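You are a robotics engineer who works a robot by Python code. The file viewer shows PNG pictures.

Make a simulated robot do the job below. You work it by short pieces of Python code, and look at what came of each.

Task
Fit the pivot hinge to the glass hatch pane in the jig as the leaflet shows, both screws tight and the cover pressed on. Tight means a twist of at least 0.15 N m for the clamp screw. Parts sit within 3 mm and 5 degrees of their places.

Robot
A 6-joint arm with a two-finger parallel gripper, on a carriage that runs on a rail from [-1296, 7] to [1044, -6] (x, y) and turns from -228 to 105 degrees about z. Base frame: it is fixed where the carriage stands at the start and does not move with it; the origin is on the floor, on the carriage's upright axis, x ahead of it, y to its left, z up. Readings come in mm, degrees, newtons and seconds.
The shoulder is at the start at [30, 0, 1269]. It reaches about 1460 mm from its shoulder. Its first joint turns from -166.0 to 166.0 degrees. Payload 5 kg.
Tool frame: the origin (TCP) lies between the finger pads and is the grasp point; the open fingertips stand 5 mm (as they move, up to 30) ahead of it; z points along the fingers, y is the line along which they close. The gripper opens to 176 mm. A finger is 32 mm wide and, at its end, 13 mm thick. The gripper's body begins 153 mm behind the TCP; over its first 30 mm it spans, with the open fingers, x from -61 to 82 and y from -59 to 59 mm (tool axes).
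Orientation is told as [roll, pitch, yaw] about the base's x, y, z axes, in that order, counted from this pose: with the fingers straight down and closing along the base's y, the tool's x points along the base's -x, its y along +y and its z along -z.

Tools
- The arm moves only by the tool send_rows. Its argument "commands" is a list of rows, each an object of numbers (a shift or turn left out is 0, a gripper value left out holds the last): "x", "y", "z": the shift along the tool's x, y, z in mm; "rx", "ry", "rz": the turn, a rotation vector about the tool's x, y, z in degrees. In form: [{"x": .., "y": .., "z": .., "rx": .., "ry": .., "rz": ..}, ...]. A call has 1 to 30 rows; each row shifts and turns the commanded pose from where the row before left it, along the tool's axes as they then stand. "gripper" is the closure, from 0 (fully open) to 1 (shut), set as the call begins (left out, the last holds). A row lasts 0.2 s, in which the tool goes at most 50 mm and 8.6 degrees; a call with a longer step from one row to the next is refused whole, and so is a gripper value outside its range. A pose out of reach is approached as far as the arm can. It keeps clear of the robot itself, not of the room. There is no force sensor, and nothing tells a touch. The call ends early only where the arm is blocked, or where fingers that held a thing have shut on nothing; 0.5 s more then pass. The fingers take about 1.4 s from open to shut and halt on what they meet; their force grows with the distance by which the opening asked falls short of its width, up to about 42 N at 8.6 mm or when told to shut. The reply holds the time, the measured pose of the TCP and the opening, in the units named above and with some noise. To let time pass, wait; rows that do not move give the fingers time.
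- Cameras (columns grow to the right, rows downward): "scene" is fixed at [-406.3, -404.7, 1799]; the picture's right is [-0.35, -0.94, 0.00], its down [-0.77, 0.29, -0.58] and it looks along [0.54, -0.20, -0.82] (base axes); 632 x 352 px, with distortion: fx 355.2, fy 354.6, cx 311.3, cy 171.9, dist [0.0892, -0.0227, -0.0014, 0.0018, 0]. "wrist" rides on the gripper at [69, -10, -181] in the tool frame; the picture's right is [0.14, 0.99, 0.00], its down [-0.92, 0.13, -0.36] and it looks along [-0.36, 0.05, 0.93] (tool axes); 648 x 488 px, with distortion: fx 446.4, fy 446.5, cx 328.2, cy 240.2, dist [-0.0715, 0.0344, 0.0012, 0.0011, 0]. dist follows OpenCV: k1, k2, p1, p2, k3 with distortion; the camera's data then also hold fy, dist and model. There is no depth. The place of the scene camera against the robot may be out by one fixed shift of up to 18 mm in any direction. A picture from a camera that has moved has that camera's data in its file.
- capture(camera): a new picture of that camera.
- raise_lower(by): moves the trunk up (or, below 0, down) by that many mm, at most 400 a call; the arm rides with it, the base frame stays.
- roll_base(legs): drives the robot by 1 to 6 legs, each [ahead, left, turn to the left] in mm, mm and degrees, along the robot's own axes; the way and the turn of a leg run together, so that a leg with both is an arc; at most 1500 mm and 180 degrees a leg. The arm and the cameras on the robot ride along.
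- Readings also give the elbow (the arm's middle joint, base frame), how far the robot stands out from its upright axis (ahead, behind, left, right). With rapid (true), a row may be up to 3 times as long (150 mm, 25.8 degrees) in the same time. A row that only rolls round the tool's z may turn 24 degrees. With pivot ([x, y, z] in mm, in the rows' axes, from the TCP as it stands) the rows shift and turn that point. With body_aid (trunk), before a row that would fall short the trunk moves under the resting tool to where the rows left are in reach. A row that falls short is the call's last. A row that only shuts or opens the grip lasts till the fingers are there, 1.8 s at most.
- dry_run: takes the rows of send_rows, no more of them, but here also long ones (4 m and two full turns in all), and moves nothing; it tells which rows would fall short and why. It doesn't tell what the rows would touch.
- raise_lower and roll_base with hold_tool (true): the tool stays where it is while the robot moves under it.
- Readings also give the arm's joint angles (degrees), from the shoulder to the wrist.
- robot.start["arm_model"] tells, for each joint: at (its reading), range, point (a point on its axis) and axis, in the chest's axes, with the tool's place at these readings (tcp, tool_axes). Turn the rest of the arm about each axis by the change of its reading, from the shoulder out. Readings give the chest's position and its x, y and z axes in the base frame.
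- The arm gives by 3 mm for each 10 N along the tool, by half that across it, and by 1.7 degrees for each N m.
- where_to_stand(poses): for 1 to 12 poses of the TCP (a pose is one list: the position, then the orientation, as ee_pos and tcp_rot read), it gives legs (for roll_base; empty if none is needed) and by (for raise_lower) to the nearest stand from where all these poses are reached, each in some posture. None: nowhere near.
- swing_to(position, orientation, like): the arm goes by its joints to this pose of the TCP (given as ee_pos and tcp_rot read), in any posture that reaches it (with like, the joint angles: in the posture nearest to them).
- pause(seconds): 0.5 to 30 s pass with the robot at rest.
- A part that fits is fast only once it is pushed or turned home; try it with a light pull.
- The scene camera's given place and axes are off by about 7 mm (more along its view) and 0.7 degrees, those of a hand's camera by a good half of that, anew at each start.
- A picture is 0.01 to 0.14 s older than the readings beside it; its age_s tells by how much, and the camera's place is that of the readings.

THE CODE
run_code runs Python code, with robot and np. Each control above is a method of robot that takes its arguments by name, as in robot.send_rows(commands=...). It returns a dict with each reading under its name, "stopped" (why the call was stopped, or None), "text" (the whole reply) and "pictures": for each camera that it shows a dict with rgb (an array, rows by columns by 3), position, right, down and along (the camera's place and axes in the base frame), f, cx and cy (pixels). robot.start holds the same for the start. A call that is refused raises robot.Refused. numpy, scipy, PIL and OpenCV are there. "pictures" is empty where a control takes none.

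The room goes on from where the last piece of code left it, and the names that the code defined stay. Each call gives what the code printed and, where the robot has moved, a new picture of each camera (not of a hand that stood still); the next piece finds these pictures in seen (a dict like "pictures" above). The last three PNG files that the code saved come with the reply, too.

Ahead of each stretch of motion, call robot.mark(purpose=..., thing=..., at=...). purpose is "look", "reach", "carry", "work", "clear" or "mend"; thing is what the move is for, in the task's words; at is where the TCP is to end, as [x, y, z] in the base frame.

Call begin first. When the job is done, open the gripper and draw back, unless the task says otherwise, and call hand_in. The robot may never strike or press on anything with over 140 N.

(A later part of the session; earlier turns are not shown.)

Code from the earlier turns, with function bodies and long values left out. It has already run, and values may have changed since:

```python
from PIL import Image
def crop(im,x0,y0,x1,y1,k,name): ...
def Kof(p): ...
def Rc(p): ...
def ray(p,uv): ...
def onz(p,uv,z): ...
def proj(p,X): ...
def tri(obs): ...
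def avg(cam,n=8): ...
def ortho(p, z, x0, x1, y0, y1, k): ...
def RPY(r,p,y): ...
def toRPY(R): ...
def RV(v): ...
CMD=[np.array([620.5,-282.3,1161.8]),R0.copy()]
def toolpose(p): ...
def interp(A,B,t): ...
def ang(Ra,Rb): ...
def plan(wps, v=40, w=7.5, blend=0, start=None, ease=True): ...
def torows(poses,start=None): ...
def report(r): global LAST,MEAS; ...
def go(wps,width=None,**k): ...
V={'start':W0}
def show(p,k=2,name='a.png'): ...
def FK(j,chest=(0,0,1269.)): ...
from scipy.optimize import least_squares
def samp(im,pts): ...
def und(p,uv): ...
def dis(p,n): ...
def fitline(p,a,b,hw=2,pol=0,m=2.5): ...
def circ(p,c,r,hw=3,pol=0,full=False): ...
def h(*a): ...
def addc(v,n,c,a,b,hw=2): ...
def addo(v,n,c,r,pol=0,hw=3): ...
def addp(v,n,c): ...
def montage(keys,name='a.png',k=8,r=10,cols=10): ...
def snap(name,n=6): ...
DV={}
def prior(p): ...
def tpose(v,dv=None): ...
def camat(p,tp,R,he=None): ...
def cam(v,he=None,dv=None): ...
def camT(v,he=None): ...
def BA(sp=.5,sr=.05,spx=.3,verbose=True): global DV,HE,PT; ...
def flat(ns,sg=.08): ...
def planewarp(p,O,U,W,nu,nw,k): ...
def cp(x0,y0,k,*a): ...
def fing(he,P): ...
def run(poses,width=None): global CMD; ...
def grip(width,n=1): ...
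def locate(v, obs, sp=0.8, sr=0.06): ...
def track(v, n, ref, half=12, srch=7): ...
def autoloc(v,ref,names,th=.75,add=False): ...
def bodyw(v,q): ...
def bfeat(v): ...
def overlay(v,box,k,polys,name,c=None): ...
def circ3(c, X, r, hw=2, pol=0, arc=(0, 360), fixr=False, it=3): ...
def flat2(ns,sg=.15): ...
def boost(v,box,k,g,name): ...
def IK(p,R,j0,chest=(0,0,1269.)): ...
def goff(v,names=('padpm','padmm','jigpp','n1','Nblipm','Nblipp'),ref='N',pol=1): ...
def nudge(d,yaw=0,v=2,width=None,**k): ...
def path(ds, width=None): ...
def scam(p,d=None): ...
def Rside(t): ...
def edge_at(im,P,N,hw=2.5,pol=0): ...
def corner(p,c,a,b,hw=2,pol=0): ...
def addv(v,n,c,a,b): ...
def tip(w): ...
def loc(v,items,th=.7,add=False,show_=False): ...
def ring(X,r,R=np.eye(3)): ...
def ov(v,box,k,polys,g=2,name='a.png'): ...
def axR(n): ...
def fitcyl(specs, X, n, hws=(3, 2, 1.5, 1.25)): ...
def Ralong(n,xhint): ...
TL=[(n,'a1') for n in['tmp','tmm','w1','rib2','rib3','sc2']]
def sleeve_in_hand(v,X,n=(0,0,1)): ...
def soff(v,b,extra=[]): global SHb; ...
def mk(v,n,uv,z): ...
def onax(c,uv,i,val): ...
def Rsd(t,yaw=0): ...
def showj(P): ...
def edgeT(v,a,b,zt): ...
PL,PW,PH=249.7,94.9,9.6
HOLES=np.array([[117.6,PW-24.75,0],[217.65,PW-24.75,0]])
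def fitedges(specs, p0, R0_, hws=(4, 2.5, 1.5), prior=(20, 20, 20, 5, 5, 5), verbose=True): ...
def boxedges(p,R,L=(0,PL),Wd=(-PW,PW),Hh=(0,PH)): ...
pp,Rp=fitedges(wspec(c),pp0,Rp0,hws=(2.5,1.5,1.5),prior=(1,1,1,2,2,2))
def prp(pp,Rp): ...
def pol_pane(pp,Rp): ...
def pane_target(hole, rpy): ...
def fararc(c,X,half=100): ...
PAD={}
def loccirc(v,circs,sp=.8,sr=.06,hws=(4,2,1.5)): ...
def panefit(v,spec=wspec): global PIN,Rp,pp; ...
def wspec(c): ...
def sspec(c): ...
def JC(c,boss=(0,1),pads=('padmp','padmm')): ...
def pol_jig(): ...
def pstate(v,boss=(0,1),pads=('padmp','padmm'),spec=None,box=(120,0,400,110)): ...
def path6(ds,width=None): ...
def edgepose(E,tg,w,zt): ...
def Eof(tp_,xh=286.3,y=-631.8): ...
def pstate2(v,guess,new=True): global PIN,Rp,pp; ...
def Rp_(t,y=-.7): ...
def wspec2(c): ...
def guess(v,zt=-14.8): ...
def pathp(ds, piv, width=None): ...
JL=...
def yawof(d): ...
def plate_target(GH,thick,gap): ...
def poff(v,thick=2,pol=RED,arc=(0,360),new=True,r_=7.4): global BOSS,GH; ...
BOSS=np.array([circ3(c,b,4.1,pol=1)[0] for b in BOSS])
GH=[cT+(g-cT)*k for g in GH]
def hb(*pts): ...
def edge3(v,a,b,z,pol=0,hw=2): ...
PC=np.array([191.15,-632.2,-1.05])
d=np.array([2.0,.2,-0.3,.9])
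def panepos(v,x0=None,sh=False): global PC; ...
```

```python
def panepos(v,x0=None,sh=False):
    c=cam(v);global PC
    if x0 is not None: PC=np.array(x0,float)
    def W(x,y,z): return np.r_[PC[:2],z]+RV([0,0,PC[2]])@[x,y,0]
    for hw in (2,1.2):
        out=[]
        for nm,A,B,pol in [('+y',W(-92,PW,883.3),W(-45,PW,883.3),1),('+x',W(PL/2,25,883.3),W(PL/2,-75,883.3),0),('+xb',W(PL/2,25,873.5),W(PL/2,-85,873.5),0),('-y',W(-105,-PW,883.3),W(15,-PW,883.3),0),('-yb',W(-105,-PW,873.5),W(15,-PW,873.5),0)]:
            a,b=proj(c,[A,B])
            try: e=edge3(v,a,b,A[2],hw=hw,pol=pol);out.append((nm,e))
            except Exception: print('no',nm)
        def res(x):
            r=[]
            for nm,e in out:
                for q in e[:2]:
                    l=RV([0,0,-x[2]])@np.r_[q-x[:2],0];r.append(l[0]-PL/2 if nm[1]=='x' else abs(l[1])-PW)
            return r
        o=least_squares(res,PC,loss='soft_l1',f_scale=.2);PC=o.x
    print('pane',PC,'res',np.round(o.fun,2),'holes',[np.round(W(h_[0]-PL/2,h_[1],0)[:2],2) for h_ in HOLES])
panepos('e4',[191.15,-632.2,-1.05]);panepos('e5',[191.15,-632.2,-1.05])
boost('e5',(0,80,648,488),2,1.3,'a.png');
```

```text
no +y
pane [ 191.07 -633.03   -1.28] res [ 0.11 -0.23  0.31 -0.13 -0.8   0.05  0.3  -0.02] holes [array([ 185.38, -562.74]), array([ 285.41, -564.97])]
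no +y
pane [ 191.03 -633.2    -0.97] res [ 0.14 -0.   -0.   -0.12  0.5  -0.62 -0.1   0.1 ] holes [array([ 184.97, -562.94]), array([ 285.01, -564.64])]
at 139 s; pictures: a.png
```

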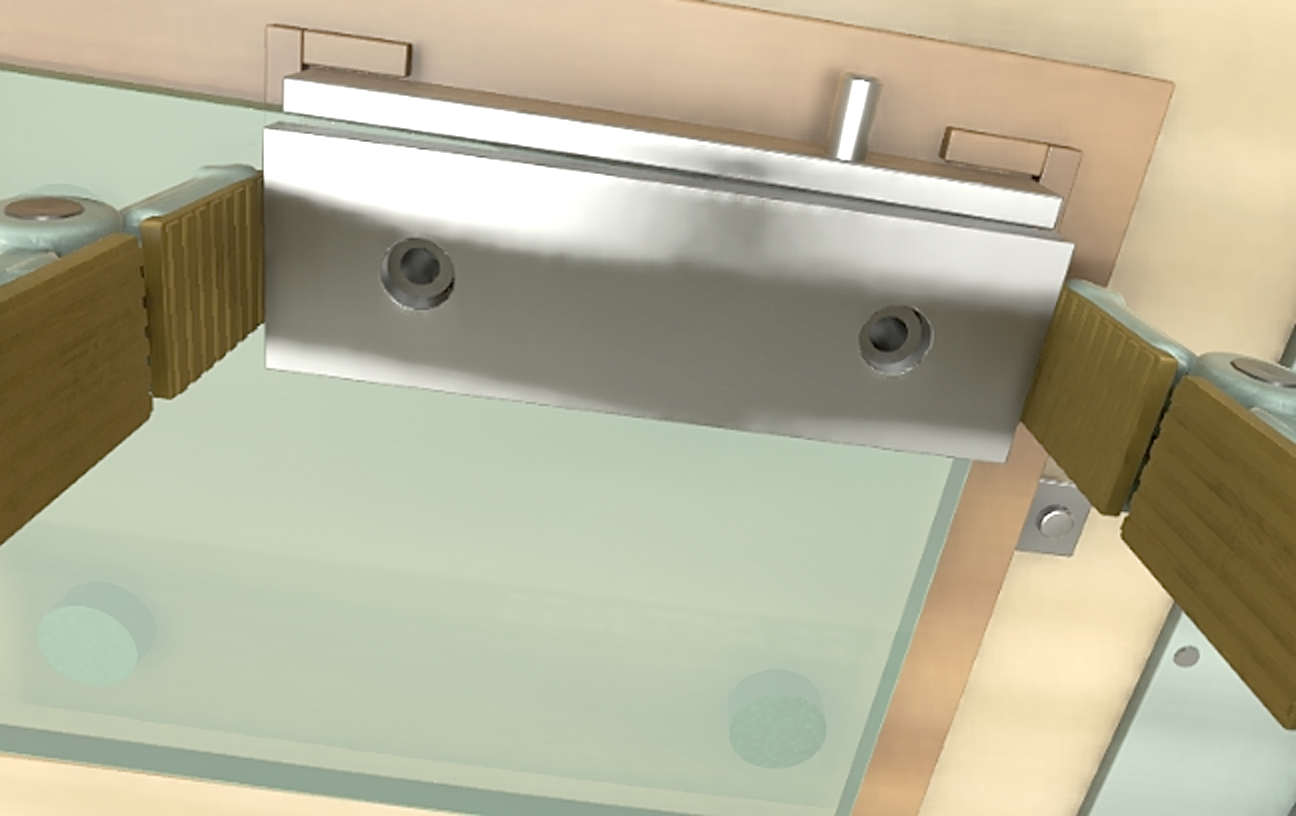

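```python
d=np.array([2.6,0,0,.8])
path([tuple(d*k) for k in (.2,.45,.7,.9,1)])
snap('e6',14);loc('e6',JL,th=.65);panepos('e6',[192,-632.5,-1.0])
print([circ3(cam('e6'),b+[2,0,0],4.1,fixr=True,hw=2.5) for b in BOSS]);print(toRPY(tpose('e6')[1]))
boost('e6',(0,80,648,488),2,1.3,'a.png');
```

```text
t 140.4 stop None grip 164.2 | cmd [ 239.83 -563.26  896.37] [  0.     0.   -88.59] | cam-cmd [-2.69  0.61 -0.11] [ 0.09  0.2  -1.09] | ee-cmd [-1.93  0.26  1.13] | j [69.6, 34.9, 0.0, 126.5, -0.4, 18.7, 20.3]
['n1', 'tabR', 'n5', 'n6', 'jigpp'] e6 tcp [ 237.79 -562.49  896.32] vs cmd [-2.04  0.77 -0.05] res [0.55 0.12 0.37 0.34 0.24]
no +y
pane [ 191.12 -633.33   -1.  ] res [ 0.2  -0.15  0.01 -0.03  0.46 -0.69 -0.06  0.07] holes [array([ 185.1 , -563.07]), array([ 285.13, -564.82])]
[(array([ 187.28, -562.78,  890.1 ]), 4.1, 0.049, 83), (array([ 287.11, -563.36,  890.1 ]), 4.1, 0.052, 90)]
[ -0.16   0.09 -89.67]
at 140 s; pictures: scene, wrist, a.png
```

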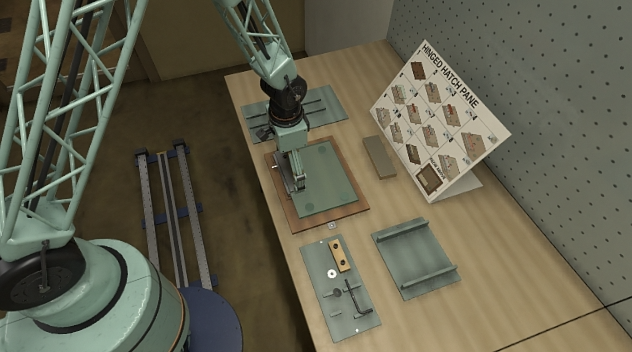

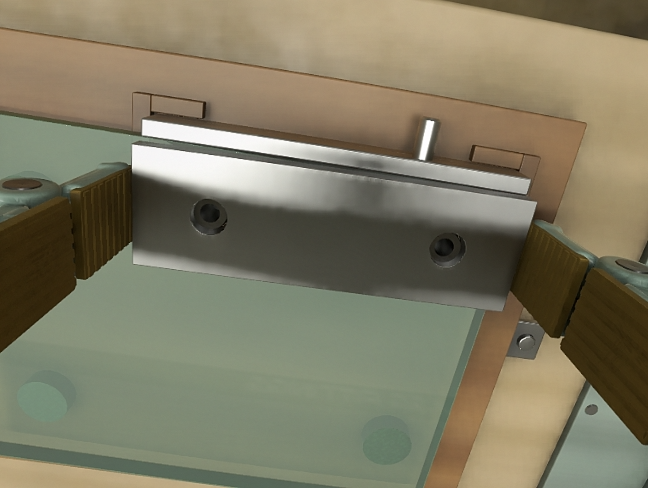

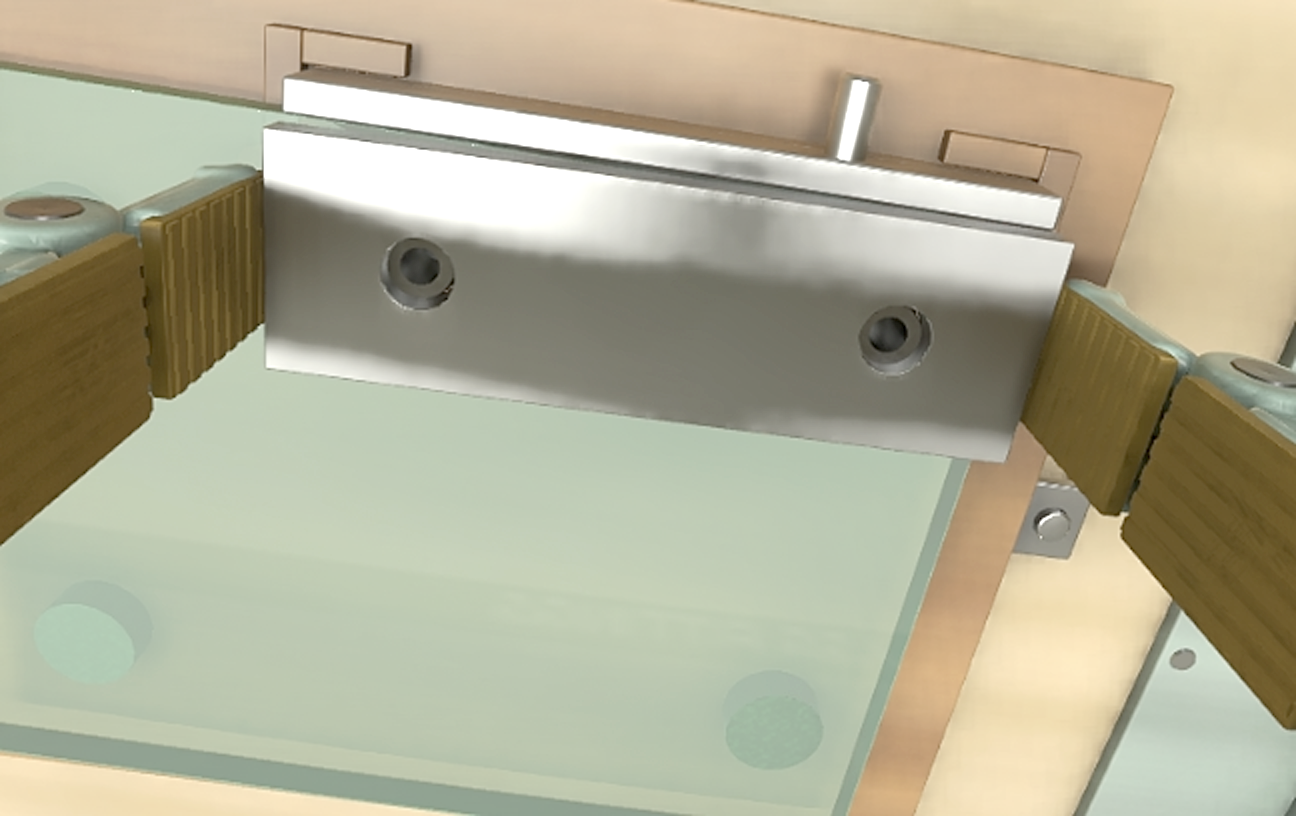

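```python
ims=[]
for v in ('e4','e5','e6'):
    ims.append(np.hstack([boost(v,(120,85,180,145),8,1.2,None),boost(v,(495,145,555,205),8,1.2,None)]))
Image.fromarray(np.vstack(ims)).save('a.png')
```

```text
at 140 s; pictures: a.png
```

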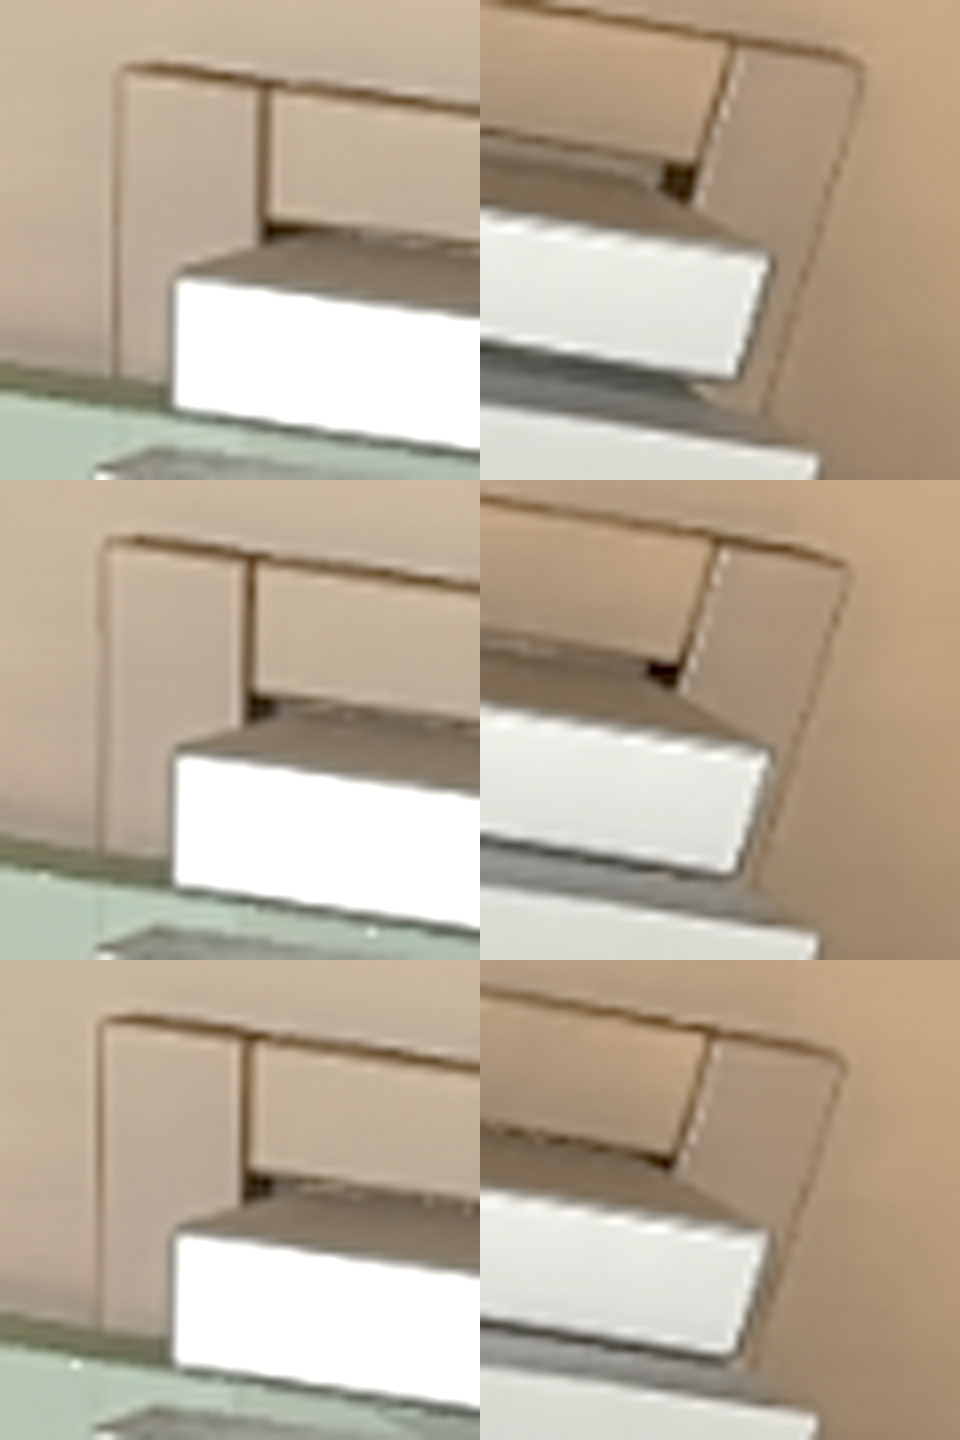

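```python
robot.mark(purpose="work",thing="clamp plate",at=[235.4,-563.2,895.6])
d=np.array([233.9-CMD[0][0],-.1,-1.0,-90.6+88.59])
path([tuple(d*[k,k,kz,k]) for k,kz in ((.2,0),(.45,0),(.7,0),(.88,.2),(1,.6),(1,1))])
snap('e7',14);loc('e7',JL,th=.65);panepos('e7',[191,-632.5,-1.0])
Bn=[circ3(cam('e7'),b+[0,0,0],4.1,fixr=True,hw=2.5) for b in BOSS];print(Bn);print(toRPY(tpose('e7')[1]))
print([circ3(camT('e7'),g_,7.6,arc=(0,359),fixr=True) for g_ in GH])
boost('e7',(0,80,648,488),2,1.3,'a.png');
```

```text
t 141.7 stop None grip 164.2 | cmd [ 233.9  -563.36  895.37] [  0.    0.  -90.6] | cam-cmd [1.23 0.34 1.23] [0.15 0.14 0.01] | ee-cmd [2.3  0.16 1.23] | j [69.9, 34.9, 0.0, 126.7, -0.4, 18.6, 21.0]
['n1', 'tabR', 'n5', 'n6', 'jigpp'] e7 tcp [ 235.18 -562.23  896.31] vs cmd [1.28 1.13 0.94] res [0.3  0.02 0.2  0.25 0.14]
no +y
pane [ 191.11 -633.07   -1.02] res [-0.14  0.2  -0.01 -0.02  0.33 -0.68 -0.06  0.09] holes [array([ 185.11, -562.8 ]), array([ 285.14, -564.58])]
[(array([ 185.7 , -562.38,  890.1 ]), 4.1, 0.047, 90), (array([ 285.56, -563.33,  890.1 ]), 4.1, 0.051, 81)]
[ -0.12   0.15 -90.63]
[(array([ -0.5 , -49.85,   2.57]), 7.6, 0.119, 88), (array([-0.63, 49.79,  2.57]), 7.6, 0.11, 82)]
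at 142 s; pictures: scene, wrist, a.png
```

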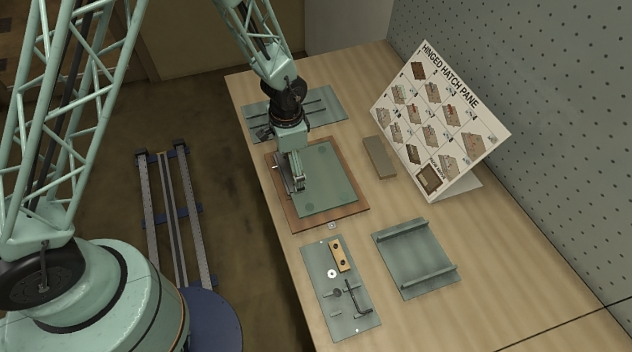

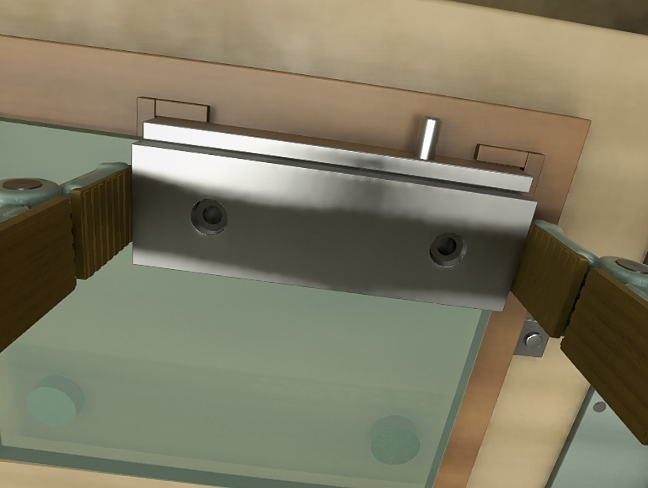

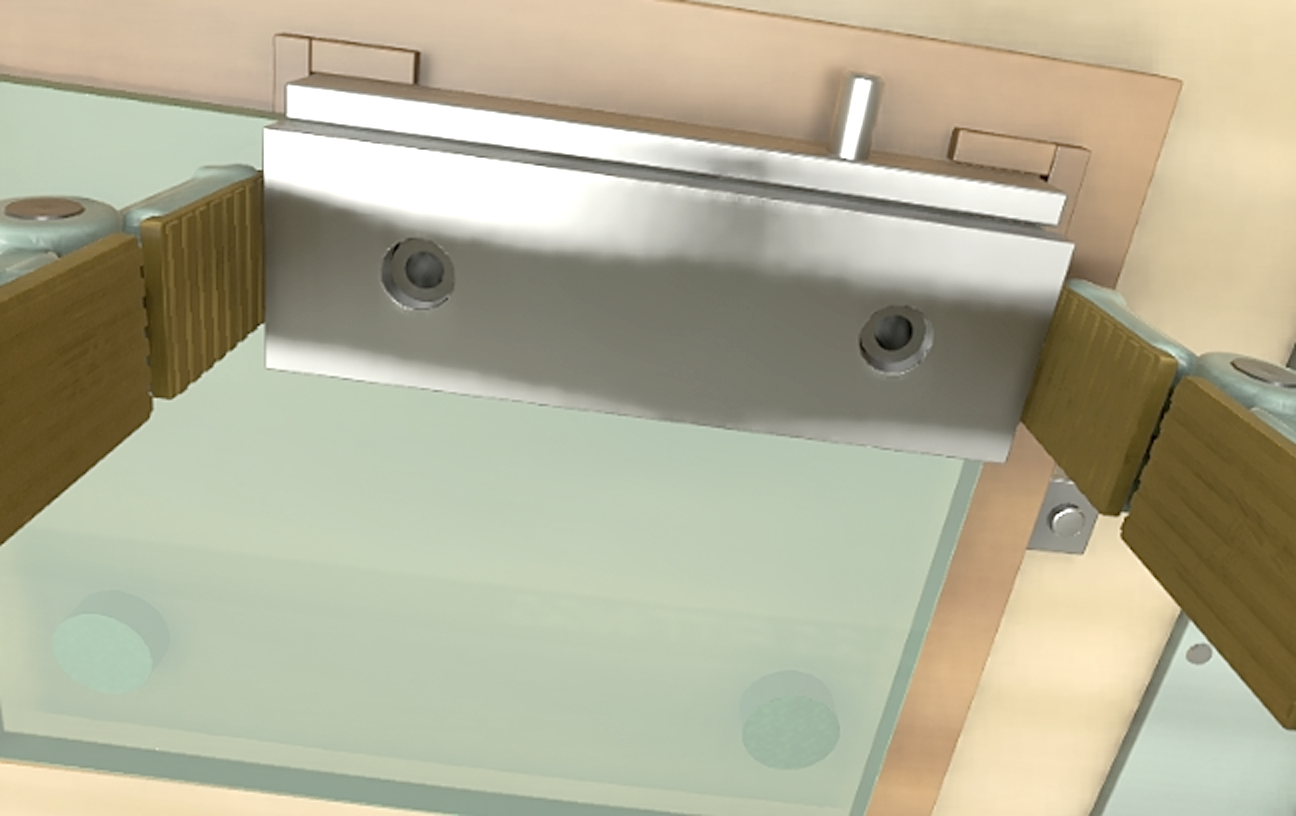

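```python
BOSS=np.array([b[0] for b in Bn])
robot.mark(purpose="clear",thing="clamp plate",at=[222,-563,945])
grip(175)
p=CMD[0].copy()
go([(p+[0,0,22],CMD[1]),([222,-563,945],RPY(0,0,-90))],v=25,blend=12)
snap('f1',12);loc('f1',JL,th=.65)
print([circ3(cam('f1'),b,4.1,fixr=True,hw=2) for b in BOSS])
print([circ3(cam('f1'),b+[0,0,3.65],7.6,fixr=False,hw=2) for b in BOSS])
show(V['f1'],name='a.png')
```

```text
t 142.5 stop None grip 174.9 | cmd [ 233.9  -563.36  895.37] [  0.    0.  -90.6] | cam-cmd [ 0.61  0.78 -1.61] [ 0.1   0.1  -0.04] | ee-cmd [ 0.8   0.36 -2.27] | j [70.1, 35.1, 0.0, 126.7, -0.3, 18.4, 20.8]
t 143.8 stop None grip 174.9 | cmd [ 222. -563.  945.] [  0.   0. -90.] | cam-cmd [ 0.48  0.93 -0.77] [-0.17 -0.13 -0.1 ] | ee-cmd [ 0.1  1.2 -0.4] | j [71.1, 30.3, 0.0, 126.5, 0.0, 23.0, 19.0]
['n1', 'tabR', 'n5', 'n6', 'jigpp', 'jigpm'] f1 tcp [ 222.42 -562.16  944.33] vs cmd [ 0.42  0.84 -0.67] res [0.48 0.48 0.3  0.12 0.14 0.46]
[(array([ 185.72, -562.4 ,  890.1 ]), 4.1, 0.066, 84), (array([ 285.47, -563.26,  890.1 ]), 4.1, 0.073, 87)]
[(array([ 185.13, -562.07,  893.75]), 7.55, 0.071, 78), (array([ 285.04, -563.55,  893.75]), 7.61, 0.075, 84)]
at 144 s; pictures: scene, wrist, a.png
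```

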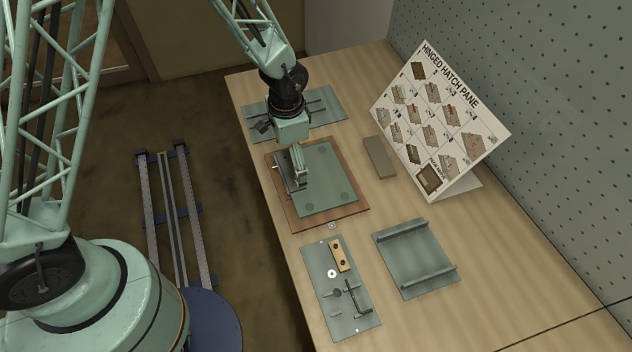

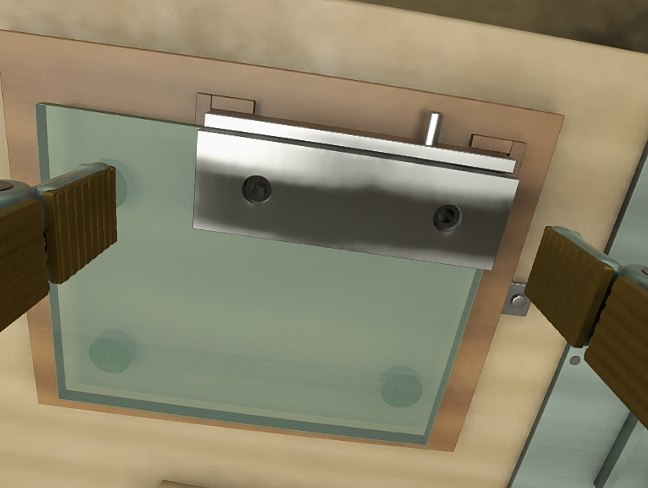

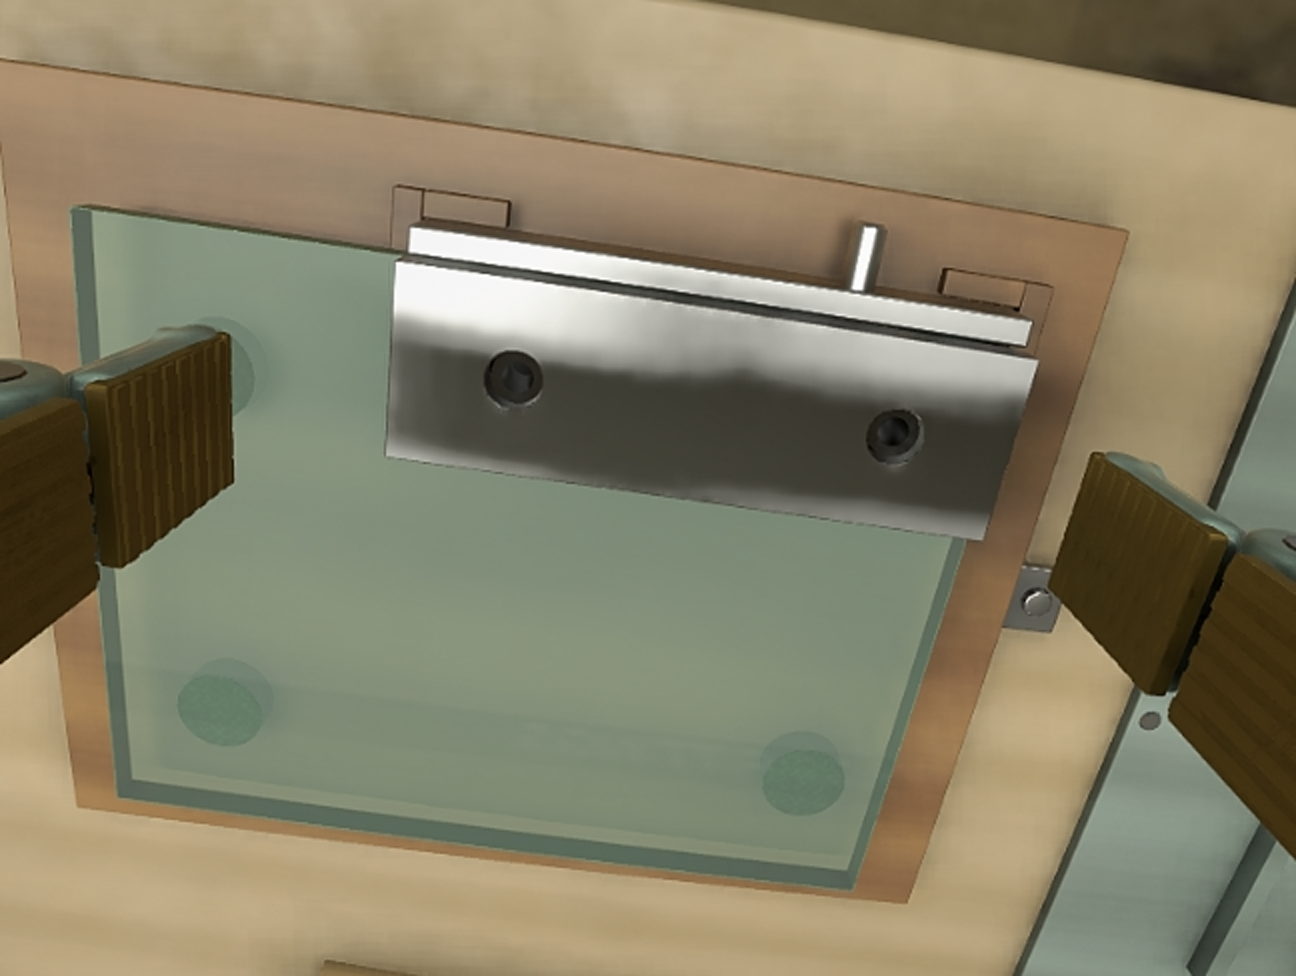

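```python
c=cam('f1')
for nm,a,b,z in [('-x top',(73,220),(80,350),883.3),('-x top2',(103,580),(116,785),883.3),('-x bot',(91,220),(99,345),873.5),('+x top',(962,552),(857,880),883.3),('+x bot',(948,550),(852,860),873.5),('-y top',(135,799),(840,888),883.3),('-y bot',(145,782),(835,868),873.5),('jig -x',(55,645),(76,795),863.55),('jig +x',(1125,245),(1025,550),863.55),('jig +x',(995,645),(912,890),863.55),('jig -y',(95,808),(890,901),863.55),('jig +y',(20,62),(1110,229),863.55)]:
    print(nm,edge3('f1',*h(a,b),z,hw=1.5))
robot.mark(purpose="reach",thing="washer",at=[-111.5,-565.5,886.8])
R90=RPY(0,0,-90)
go([([170,-563,960],R90),([-111.5,-565.5,950],R90),([-111.5,-565.5,903],R90)],width=38,v=45,blend=40)
snap('f2',12);loc('f2',TL,th=.65)
show(V['f2'],name='a.png')
```

```text
-x top (array([  67.82, -538.33]), array([  67.27, -572.49]), 0.05)
-x top2 (array([  64.7 , -719.31]), array([  65.68, -668.39]), 0.07)
-x bot (array([  67.25, -539.29]), array([  66.71, -573.42]), 0.04)
+x top (array([ 316.91, -598.29]), array([ 313.74, -724.41]), 0.14)
+x bot (array([ 316.48, -602.32]), array([ 314.28, -724.96]), 0.05)
-y top (array([  70.42, -724.25]), array([ 309.57, -728.93]), 0.09)
-y bot (array([  68.71, -725.12]), array([ 309.84, -729.88]), 0.05)
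jig -x (array([  36.67, -681.76]), array([  36.41, -745.19]), 0.08)
jig +x (array([ 346.04, -603.45]), array([ 346.75, -508.06]), 0.08)
jig +x (array([ 345.82, -638.28]), array([ 345.18, -746.24]), 0.09)
jig -y (array([  43.12, -750.86]), array([ 338.33, -753.28]), 0.11)
jig +y (array([  45.28, -502.99]), array([ 339.72, -504.51]), 0.04)
t 146.2 stop None grip 38.1 | cmd [-111.5 -565.5  903. ] [  0.   0. -90.] | cam-cmd [ 1.93  1.24 -1.53] [ 0.37 -0.05 -0.19] | ee-cmd [ 2.4  0.2 -1.4] | j [103.8, 33.8, 0.0, 128.6, -0.1, 18.0, -13.7]
['tmm', 'w1'] f2 tcp [-109.78 -564.91  901.1 ] vs cmd [ 1.72  0.59 -1.9 ] res [0.15 0.12]
at 146 s; pictures: scene, wrist, a.png
```

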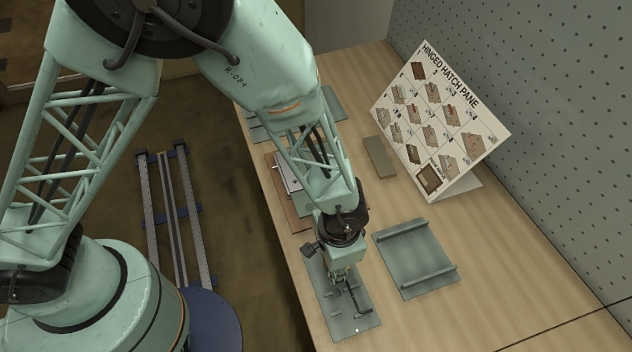

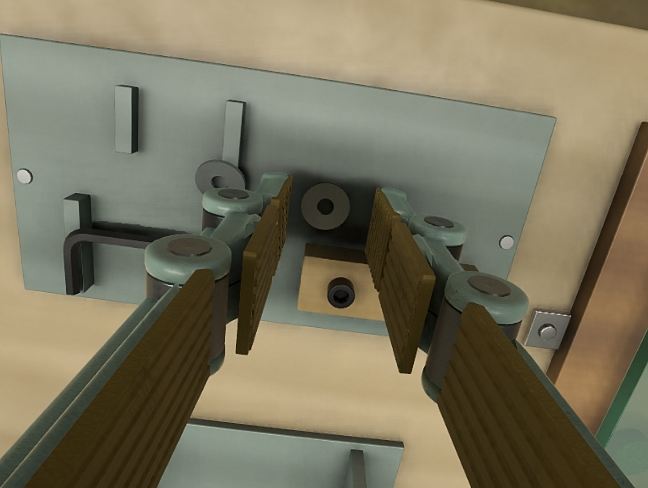

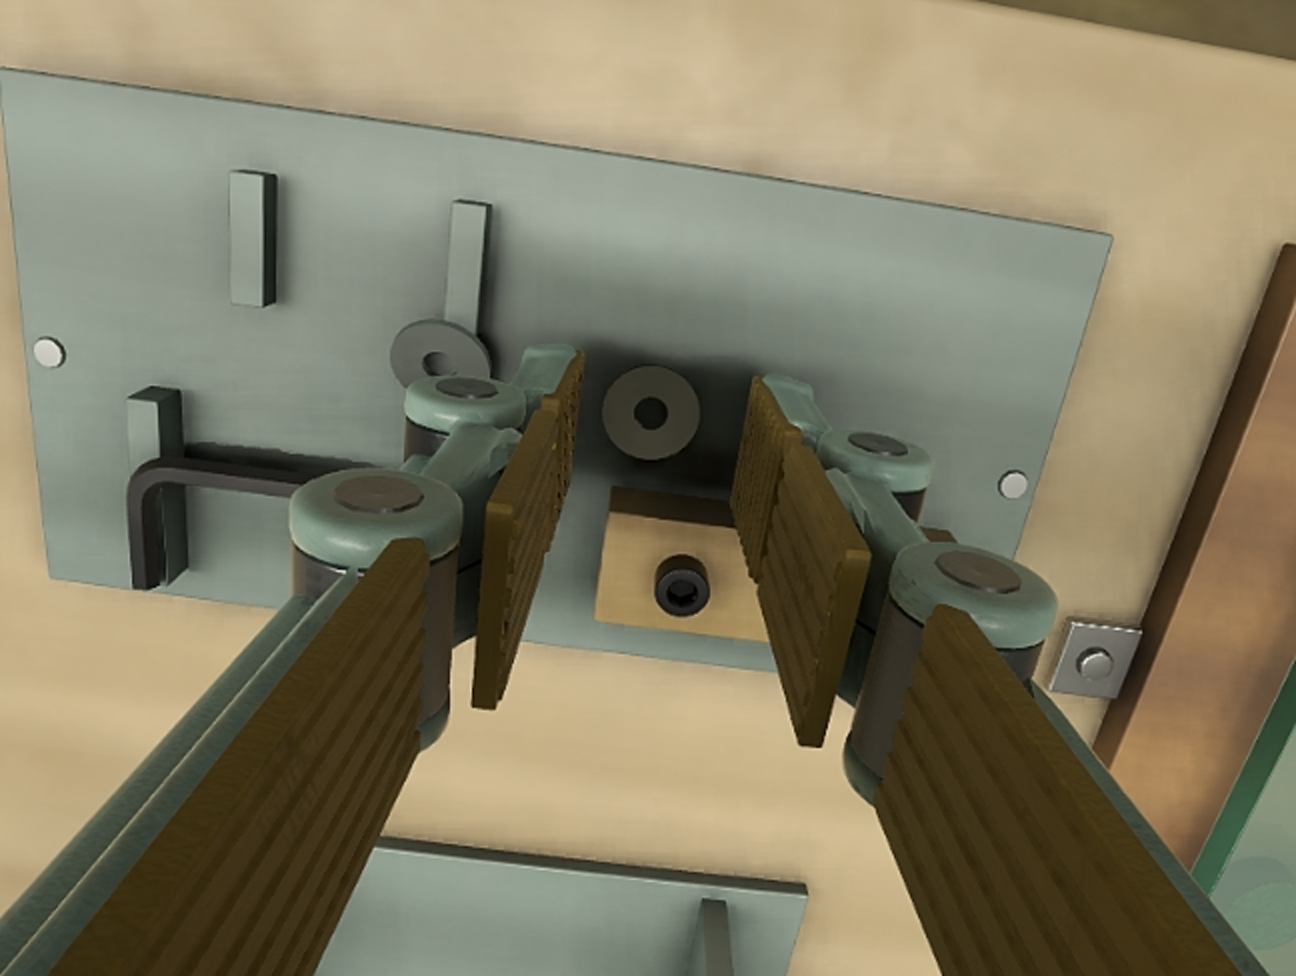

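```python
print(TL)
TL2=[(n,'W') for n in ('tpp','rib2','key6','rib3')]+[(n,'U') for n in ('s1','s2','w1','tmp','tmm','sc2')]
ob=loc('f2',TL2,th=.6)
c=cam('f2')
print('washer',circ3(c,[-111.5,-565.5,860],12,pol=0),circ3(c,[-111.5,-565.5,860],4.15,pol=0))
print('sc2',circ3(c,[-99.4,-601.1,884.3],6.5,pol=0,arc=(170,370)))
print(toRPY(tpose('f2')[1]), tip(38),tip(24))
ov('f2',(260,150,400,320),6,[(ring([-111.5,-565.5,860],12),(0,255,255)),(ring([-99.4,-601.1,884.3],6.5),(0,255,255))],g=1.6);
```

```text
[('tmp', 'a1'), ('tmm', 'a1'), ('w1', 'a1'), ('rib2', 'a1'), ('rib3', 'a1'), ('sc2', 'a1')]
['tpp', 'rib2', 's1', 's2', 'w1', 'tmm', 'sc2'] f2 tcp [-109.69 -565.11  901.02] vs cmd [ 1.81  0.39 -1.98] res [0.07 0.52 0.18 0.5  0.28 0.21 0.43]
washer (array([-111.61, -565.87,  860.  ]), 11.96, 0.06, 90) (array([-111.63, -565.81,  860.  ]), 4.17, 0.017, 90)
sc2 (array([ -99.32, -600.99,  884.3 ]), 6.57, 0.053, 50)
[  0.03   0.37 -90.22] 28.784303276577706 28.68685738586463
at 146 s; pictures: a.png
```

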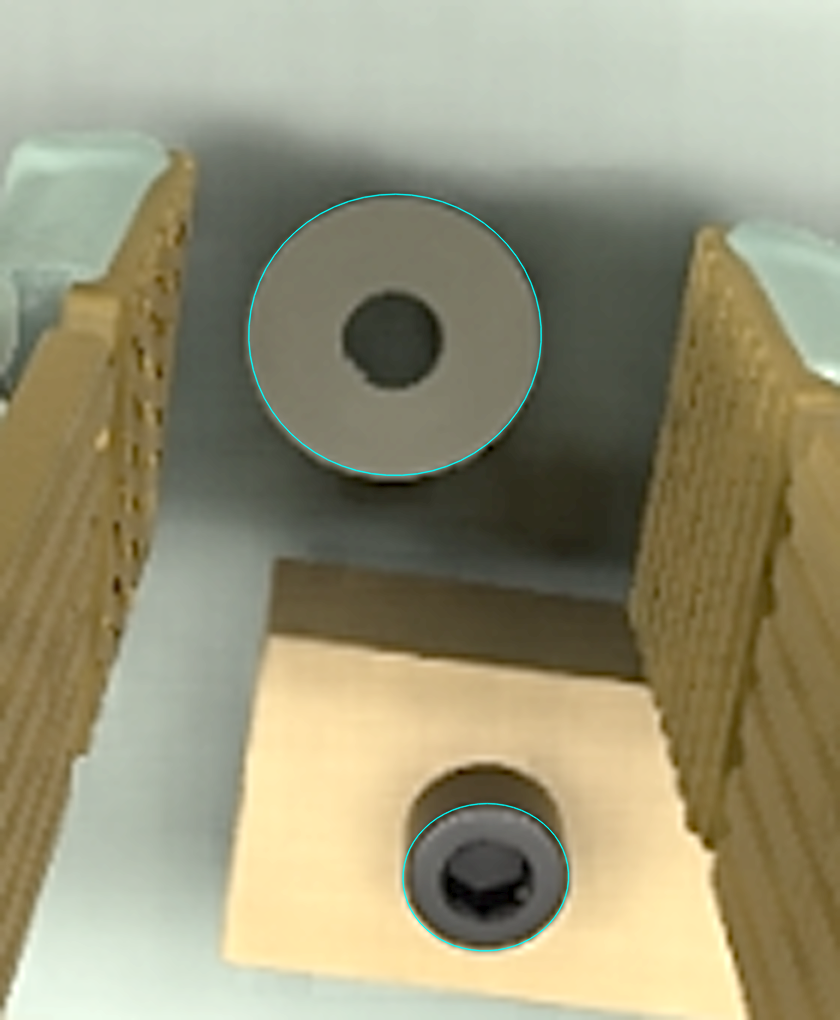

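```python
path([(-.5,-.1,-3),(-1.1,-.3,-7.5),(-1.5,-.5,-11.5),(-1.7,-.5,-14),(-1.7,-.5,-15.2),(-1.7,-.5,-15.7)],width=32)
snap('f3',12);loc('f3',TL2,th=.6)
print('washer in tool',circ3(camT('f3'),tpose('f3')[1].T@(np.array([-111.62,-565.83,860])-tpose('f3')[0]),12))
boost('f3',(260,150,400,320),6,1.8,'a.png');
```

```text
t 147.9 stop None grip 32.0 | cmd [-113.2 -566.   887.3] [  0.   0. -90.] | cam-cmd [ 2.67  1.4  -1.94] [ 0.3  -0.1  -0.21] | ee-cmd [ 1.7  1.1 -0.9] | j [104.0, 35.2, 0.0, 128.9, -0.2, 16.2, -13.7]
['tpp', 'rib2', 'key6', 's2', 'w1', 'sc2'] f3 tcp [-111.54 -564.98  885.68] vs cmd [ 1.66  1.02 -1.62] res [0.07 0.06 0.25 0.57 0.21 0.74]
washer in tool (array([-1.03, -0.08, 25.67]), 11.98, 0.056, 90)
at 148 s; pictures: scene, wrist, a.png
```

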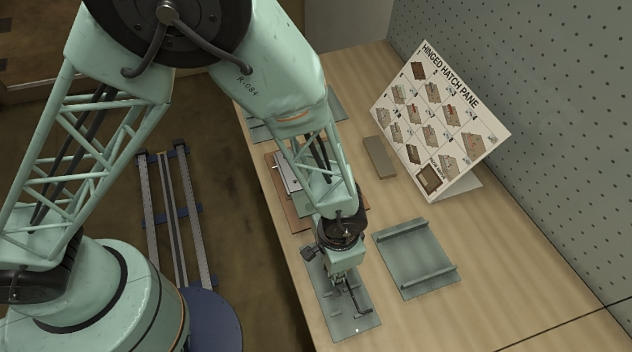

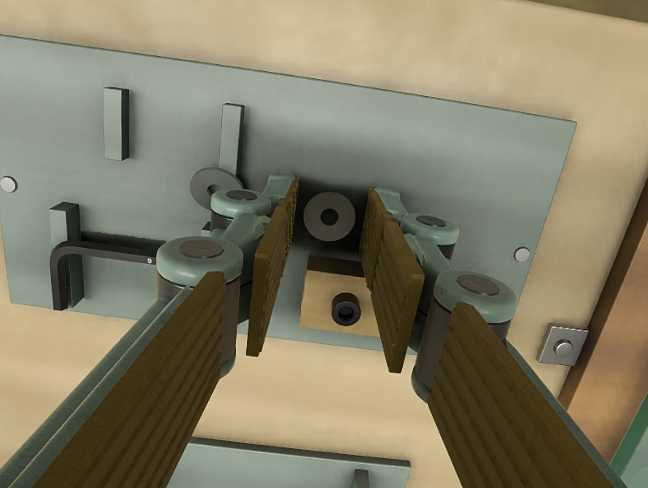

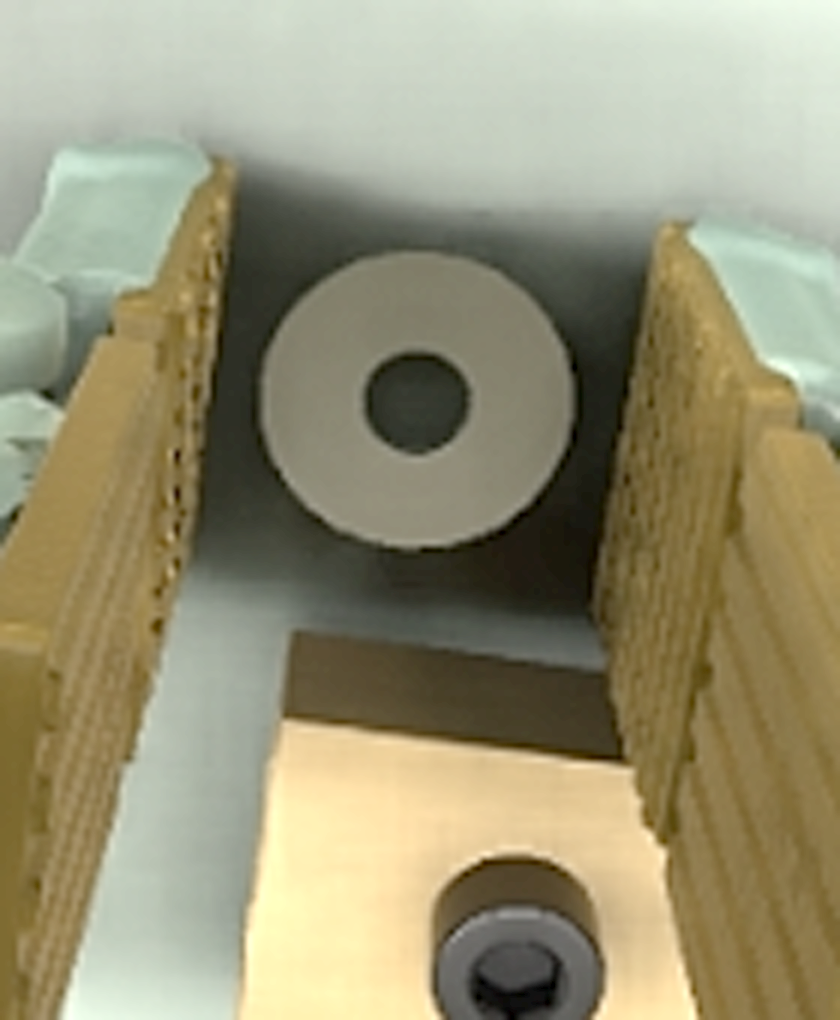

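```python
grip(20)
snap('f4',10);loc('f4',TL2,th=.6)
print('washer in tool',circ3(camT('f4'),[-1,0,25.67],12))
robot.mark(purpose="carry",thing="washer",at=[285.5,-562.3,922])
path([(0,0,1.5),(0,0,6),(0,0,14),(0,0,20)])
snap('f5',10)
print('washer in tool',circ3(camT('f5'),[-1,0,25.67],12),circ3(camT('f5'),[-1,0,25.67],4.17))
Image.fromarray(np.hstack([boost(v,(280,165,390,275),6,1.8,None) for v in ('f4','f5')])).save('a.png')
```

```text
t 148.4 stop None grip 20.1 | cmd [-113.2 -566.   887.3] [  0.   0. -90.] | cam-cmd [ 2.78  1.43 -1.85] [ 0.3 -0.1 -0.2] | ee-cmd [ 1.8  1.2 -0.8] | j [104.0, 35.2, 0.0, 128.9, -0.2, 16.2, -13.7]
['tpp', 'rib2', 'key6', 's2', 'w1', 'sc2'] f4 tcp [-111.5  -564.97  885.85] vs cmd [ 1.7   1.03 -1.45] res [0.14 0.2  0.03 0.54 0.36 0.79]
washer in tool (array([-0.94, -0.05, 25.67]), 11.98, 0.066, 79)
t 149.6 stop None grip 20.1 | cmd [-113.2 -566.   907.3] [  0.   0. -90.] | cam-cmd [ 2.16  2.14 -2.32] [ 0.18  0.03 -0.12] | ee-cmd [ 1.1  2.4 -2.2] | j [104.1, 33.4, 0.0, 128.7, -0.2, 18.1, -13.8]
washer in tool (array([-0.75, -0.5 , 25.67]), 11.78, 0.32, 67) (array([-1.87,  0.48, 25.67]), 4.35, 0.132, 54)
at 150 s; pictures: scene, wrist, a.png
```

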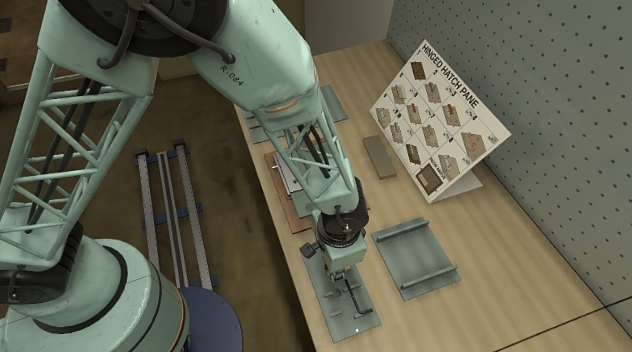

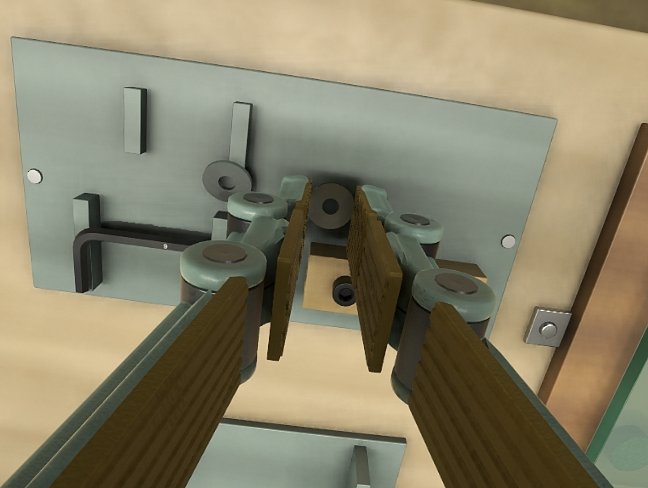

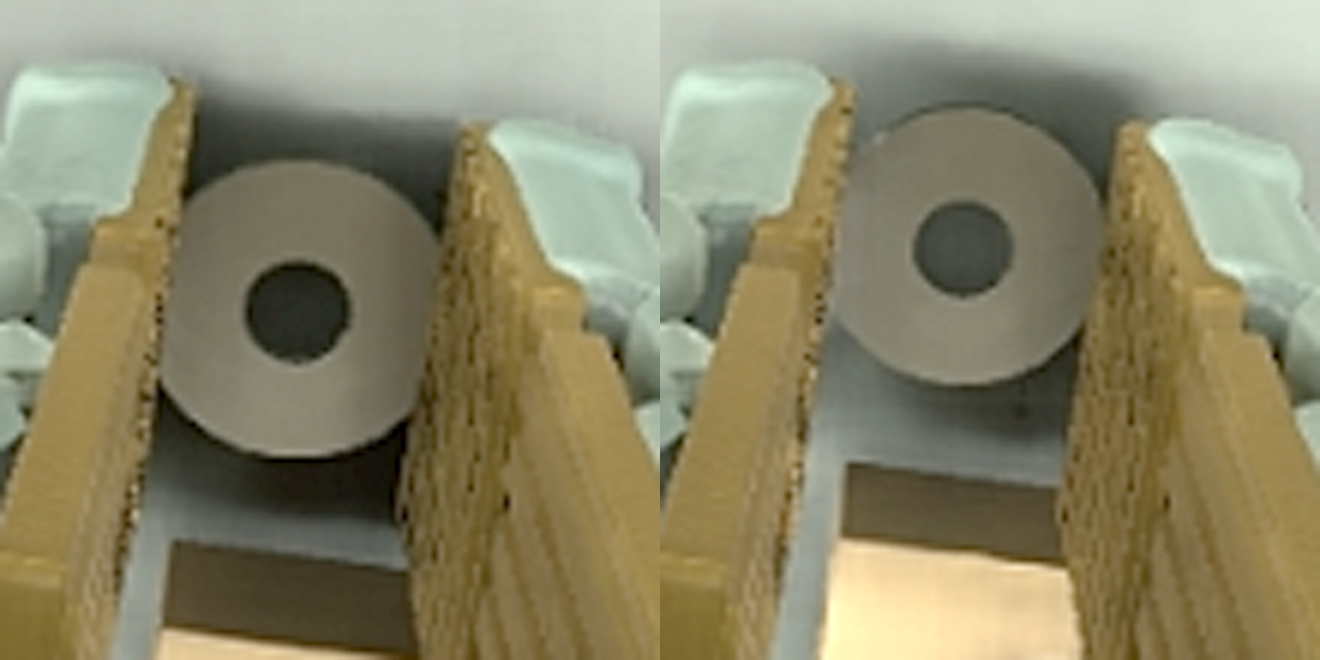

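```python
for v in V:
    if 'cmd' in V[v] and V[v]['cmd'][0][2]<900: print(v,V[v]['cmd'][0],toRPY(V[v]['cmd'][1]),V[v]['grip'],tpose(v)[0], v in DV)
Image.fromarray(np.hstack([boost(v,(270,165,400,265),6,1.8,None) for v in ('f3','f4')])).save('a.png')
```

```text
F [ 504.5 -520.9  892.3] [0.   0.   0.75] 69.9 [ 503.5  -520.46  891.83] True
G [ 504.5 -520.9  892.3] [0.   0.   0.75] 59.5 [ 503.98 -520.01  892.53] False
H [ 236.  -558.9  899. ] [ 0.    0.   -0.15] 59.5 [ 237.5  -558.64  900.58] True
I [ 236.2 -559.2  887.2] [ 0.   0.  -0.4] 59.5 [ 235.98 -559.4   891.53] False
I2 [ 236.2 -559.2  887.2] [ 0.   0.  -0.4] 59.5 [ 235.98 -559.4   891.53] False
J [ 235.9 -558.9  887.2] [0.  0.  0.1] 59.5 [ 235.32 -558.91  891.74] False
K [ 235.9 -558.9  887.2] [0.  0.  0.1] 67.3 [ 236.06 -558.68  891.17] True
L [ 501.31 -599.43  895.  ] [  0.     0.   -90.34] 173.2 [ 500.06 -598.97  893.95] True
M [ 501.8 -599.6  871. ] [  0.     0.   -90.33] 161.6 [ 502.65 -599.91  871.39] True
N [ 235.16 -563.21  897.4 ] [  0.     0.   -90.32] 161.6 [ 235.92 -561.55  897.57] True
O [ 235.7 -564.1  894.6] [  0.     0.   -90.15] 161.6 [ 236.55 -561.9   894.89] False
P [ 235.2  -565.65  894.3 ] [  0.     0.   -90.05] 161.6 [ 233.23 -565.14  893.51] False
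Q [ 235.7  -564.75  894.3 ] [  0.     0.   -89.95] 161.6 [ 235.81 -563.9   894.34] False
R [ 236.1  -564.95  890.8 ] [  0.     0.   -89.85] 161.6 [ 236.63 -563.67  891.33] False
S [ 236.3  -564.45  877.6 ] [  0.     0.   -89.85] 161.6 [ 236.12 -564.11  880.46] False
T [ 236.3  -564.45  897.6 ] [  0.     0.   -89.85] 174.9 [ 237.6  -563.21  897.33] True
X [ -62.1 -566.1  887.8] [  0.   0. -90.] 33.8 [ -60.3  -566.37  887.29] True
Y [ -62.6 -566.1  887.4] [  0.   0. -90.] 18.7 [ -61.67 -566.99  886.89] False
a2 [-222.67 -561.17  891.96] [   0.     35.01 -138.77] 26.0 [-220.07 -560.54  890.81] True
a3 [-222.67 -561.17  891.96] [   0.     35.01 -138.77] 18.5 [-220.04 -560.67  890.69] True
b2 [-308.  -800.5  898. ] [ 80.   -0.  -90.4] 26.3 [-305.06 -800.19  898.85] False
b3 [-252.5 -800.8  893. ] [ 80.   -0.  -90.4] 26.3 [-250.5  -799.39  892.14] False
c4 [  84.72 -632.84  898.5 ] [ 72.4   -0.22 -90.66] 24.8 [  87.28 -632.77  898.04] True
c5 [  66.18 -632.54  898.17] [ 71.6   -0.23 -90.66] 24.5 [  70.59 -632.32  897.6 ] True
d2 [ 500.31 -674.44  875.3 ] [  0.    0.  -90.3] 172.3 [ 500.1  -674.62  872.94] True
d3 [ 500.51 -674.44  876.7 ] [  0.    0.  -90.3] 162.3 [ 500.47 -673.8   873.8 ] True
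d4 [ 235.91 -563.02  899.07] [  0.     0.   -90.78] 162.3 [ 237.7  -561.94  898.63] True
d5 [ 234.41 -563.92  898.07] [  0.     0.   -91.08] 162.3 [ 236.51 -562.71  896.48] True
d6 [ 234.21 -564.02  894.87] [  0.     0.   -90.98] 162.3 [ 235.32 -562.23  895.2 ] True
d8 [ 501.22 -761.45  879.  ] [  0.     0.   -94.52] 173.8 [ 501.07 -761.12  876.75] True
d9 [ 501.22 -761.45  879.  ] [  0.     0.   -94.52] 164.2 [ 501.32 -762.18  878.43] False
e4 [ 235.23 -563.46  896.67] [  0.     0.   -90.29] 164.2 [ 236.23 -563.34  896.49] True
e5 [ 237.23 -563.26  896.37] [  0.     0.   -89.39] 164.2 [ 237.41 -562.82  896.36] True
e6 [ 239.83 -563.26  896.37] [  0.     0.   -88.59] 164.2 [ 237.79 -562.49  896.32] True
e7 [ 233.9  -563.36  895.37] [  0.    0.  -90.6] 164.2 [ 235.18 -562.23  896.31] True
f3 [-113.2 -566.   887.3] [  0.   0. -90.] 32.0 [-111.54 -564.98  885.68] True
f4 [-113.2 -566.   887.3] [  0.   0. -90.] 20.1 [-111.5  -564.97  885.85] True
at 150 s; pictures: a.png
```

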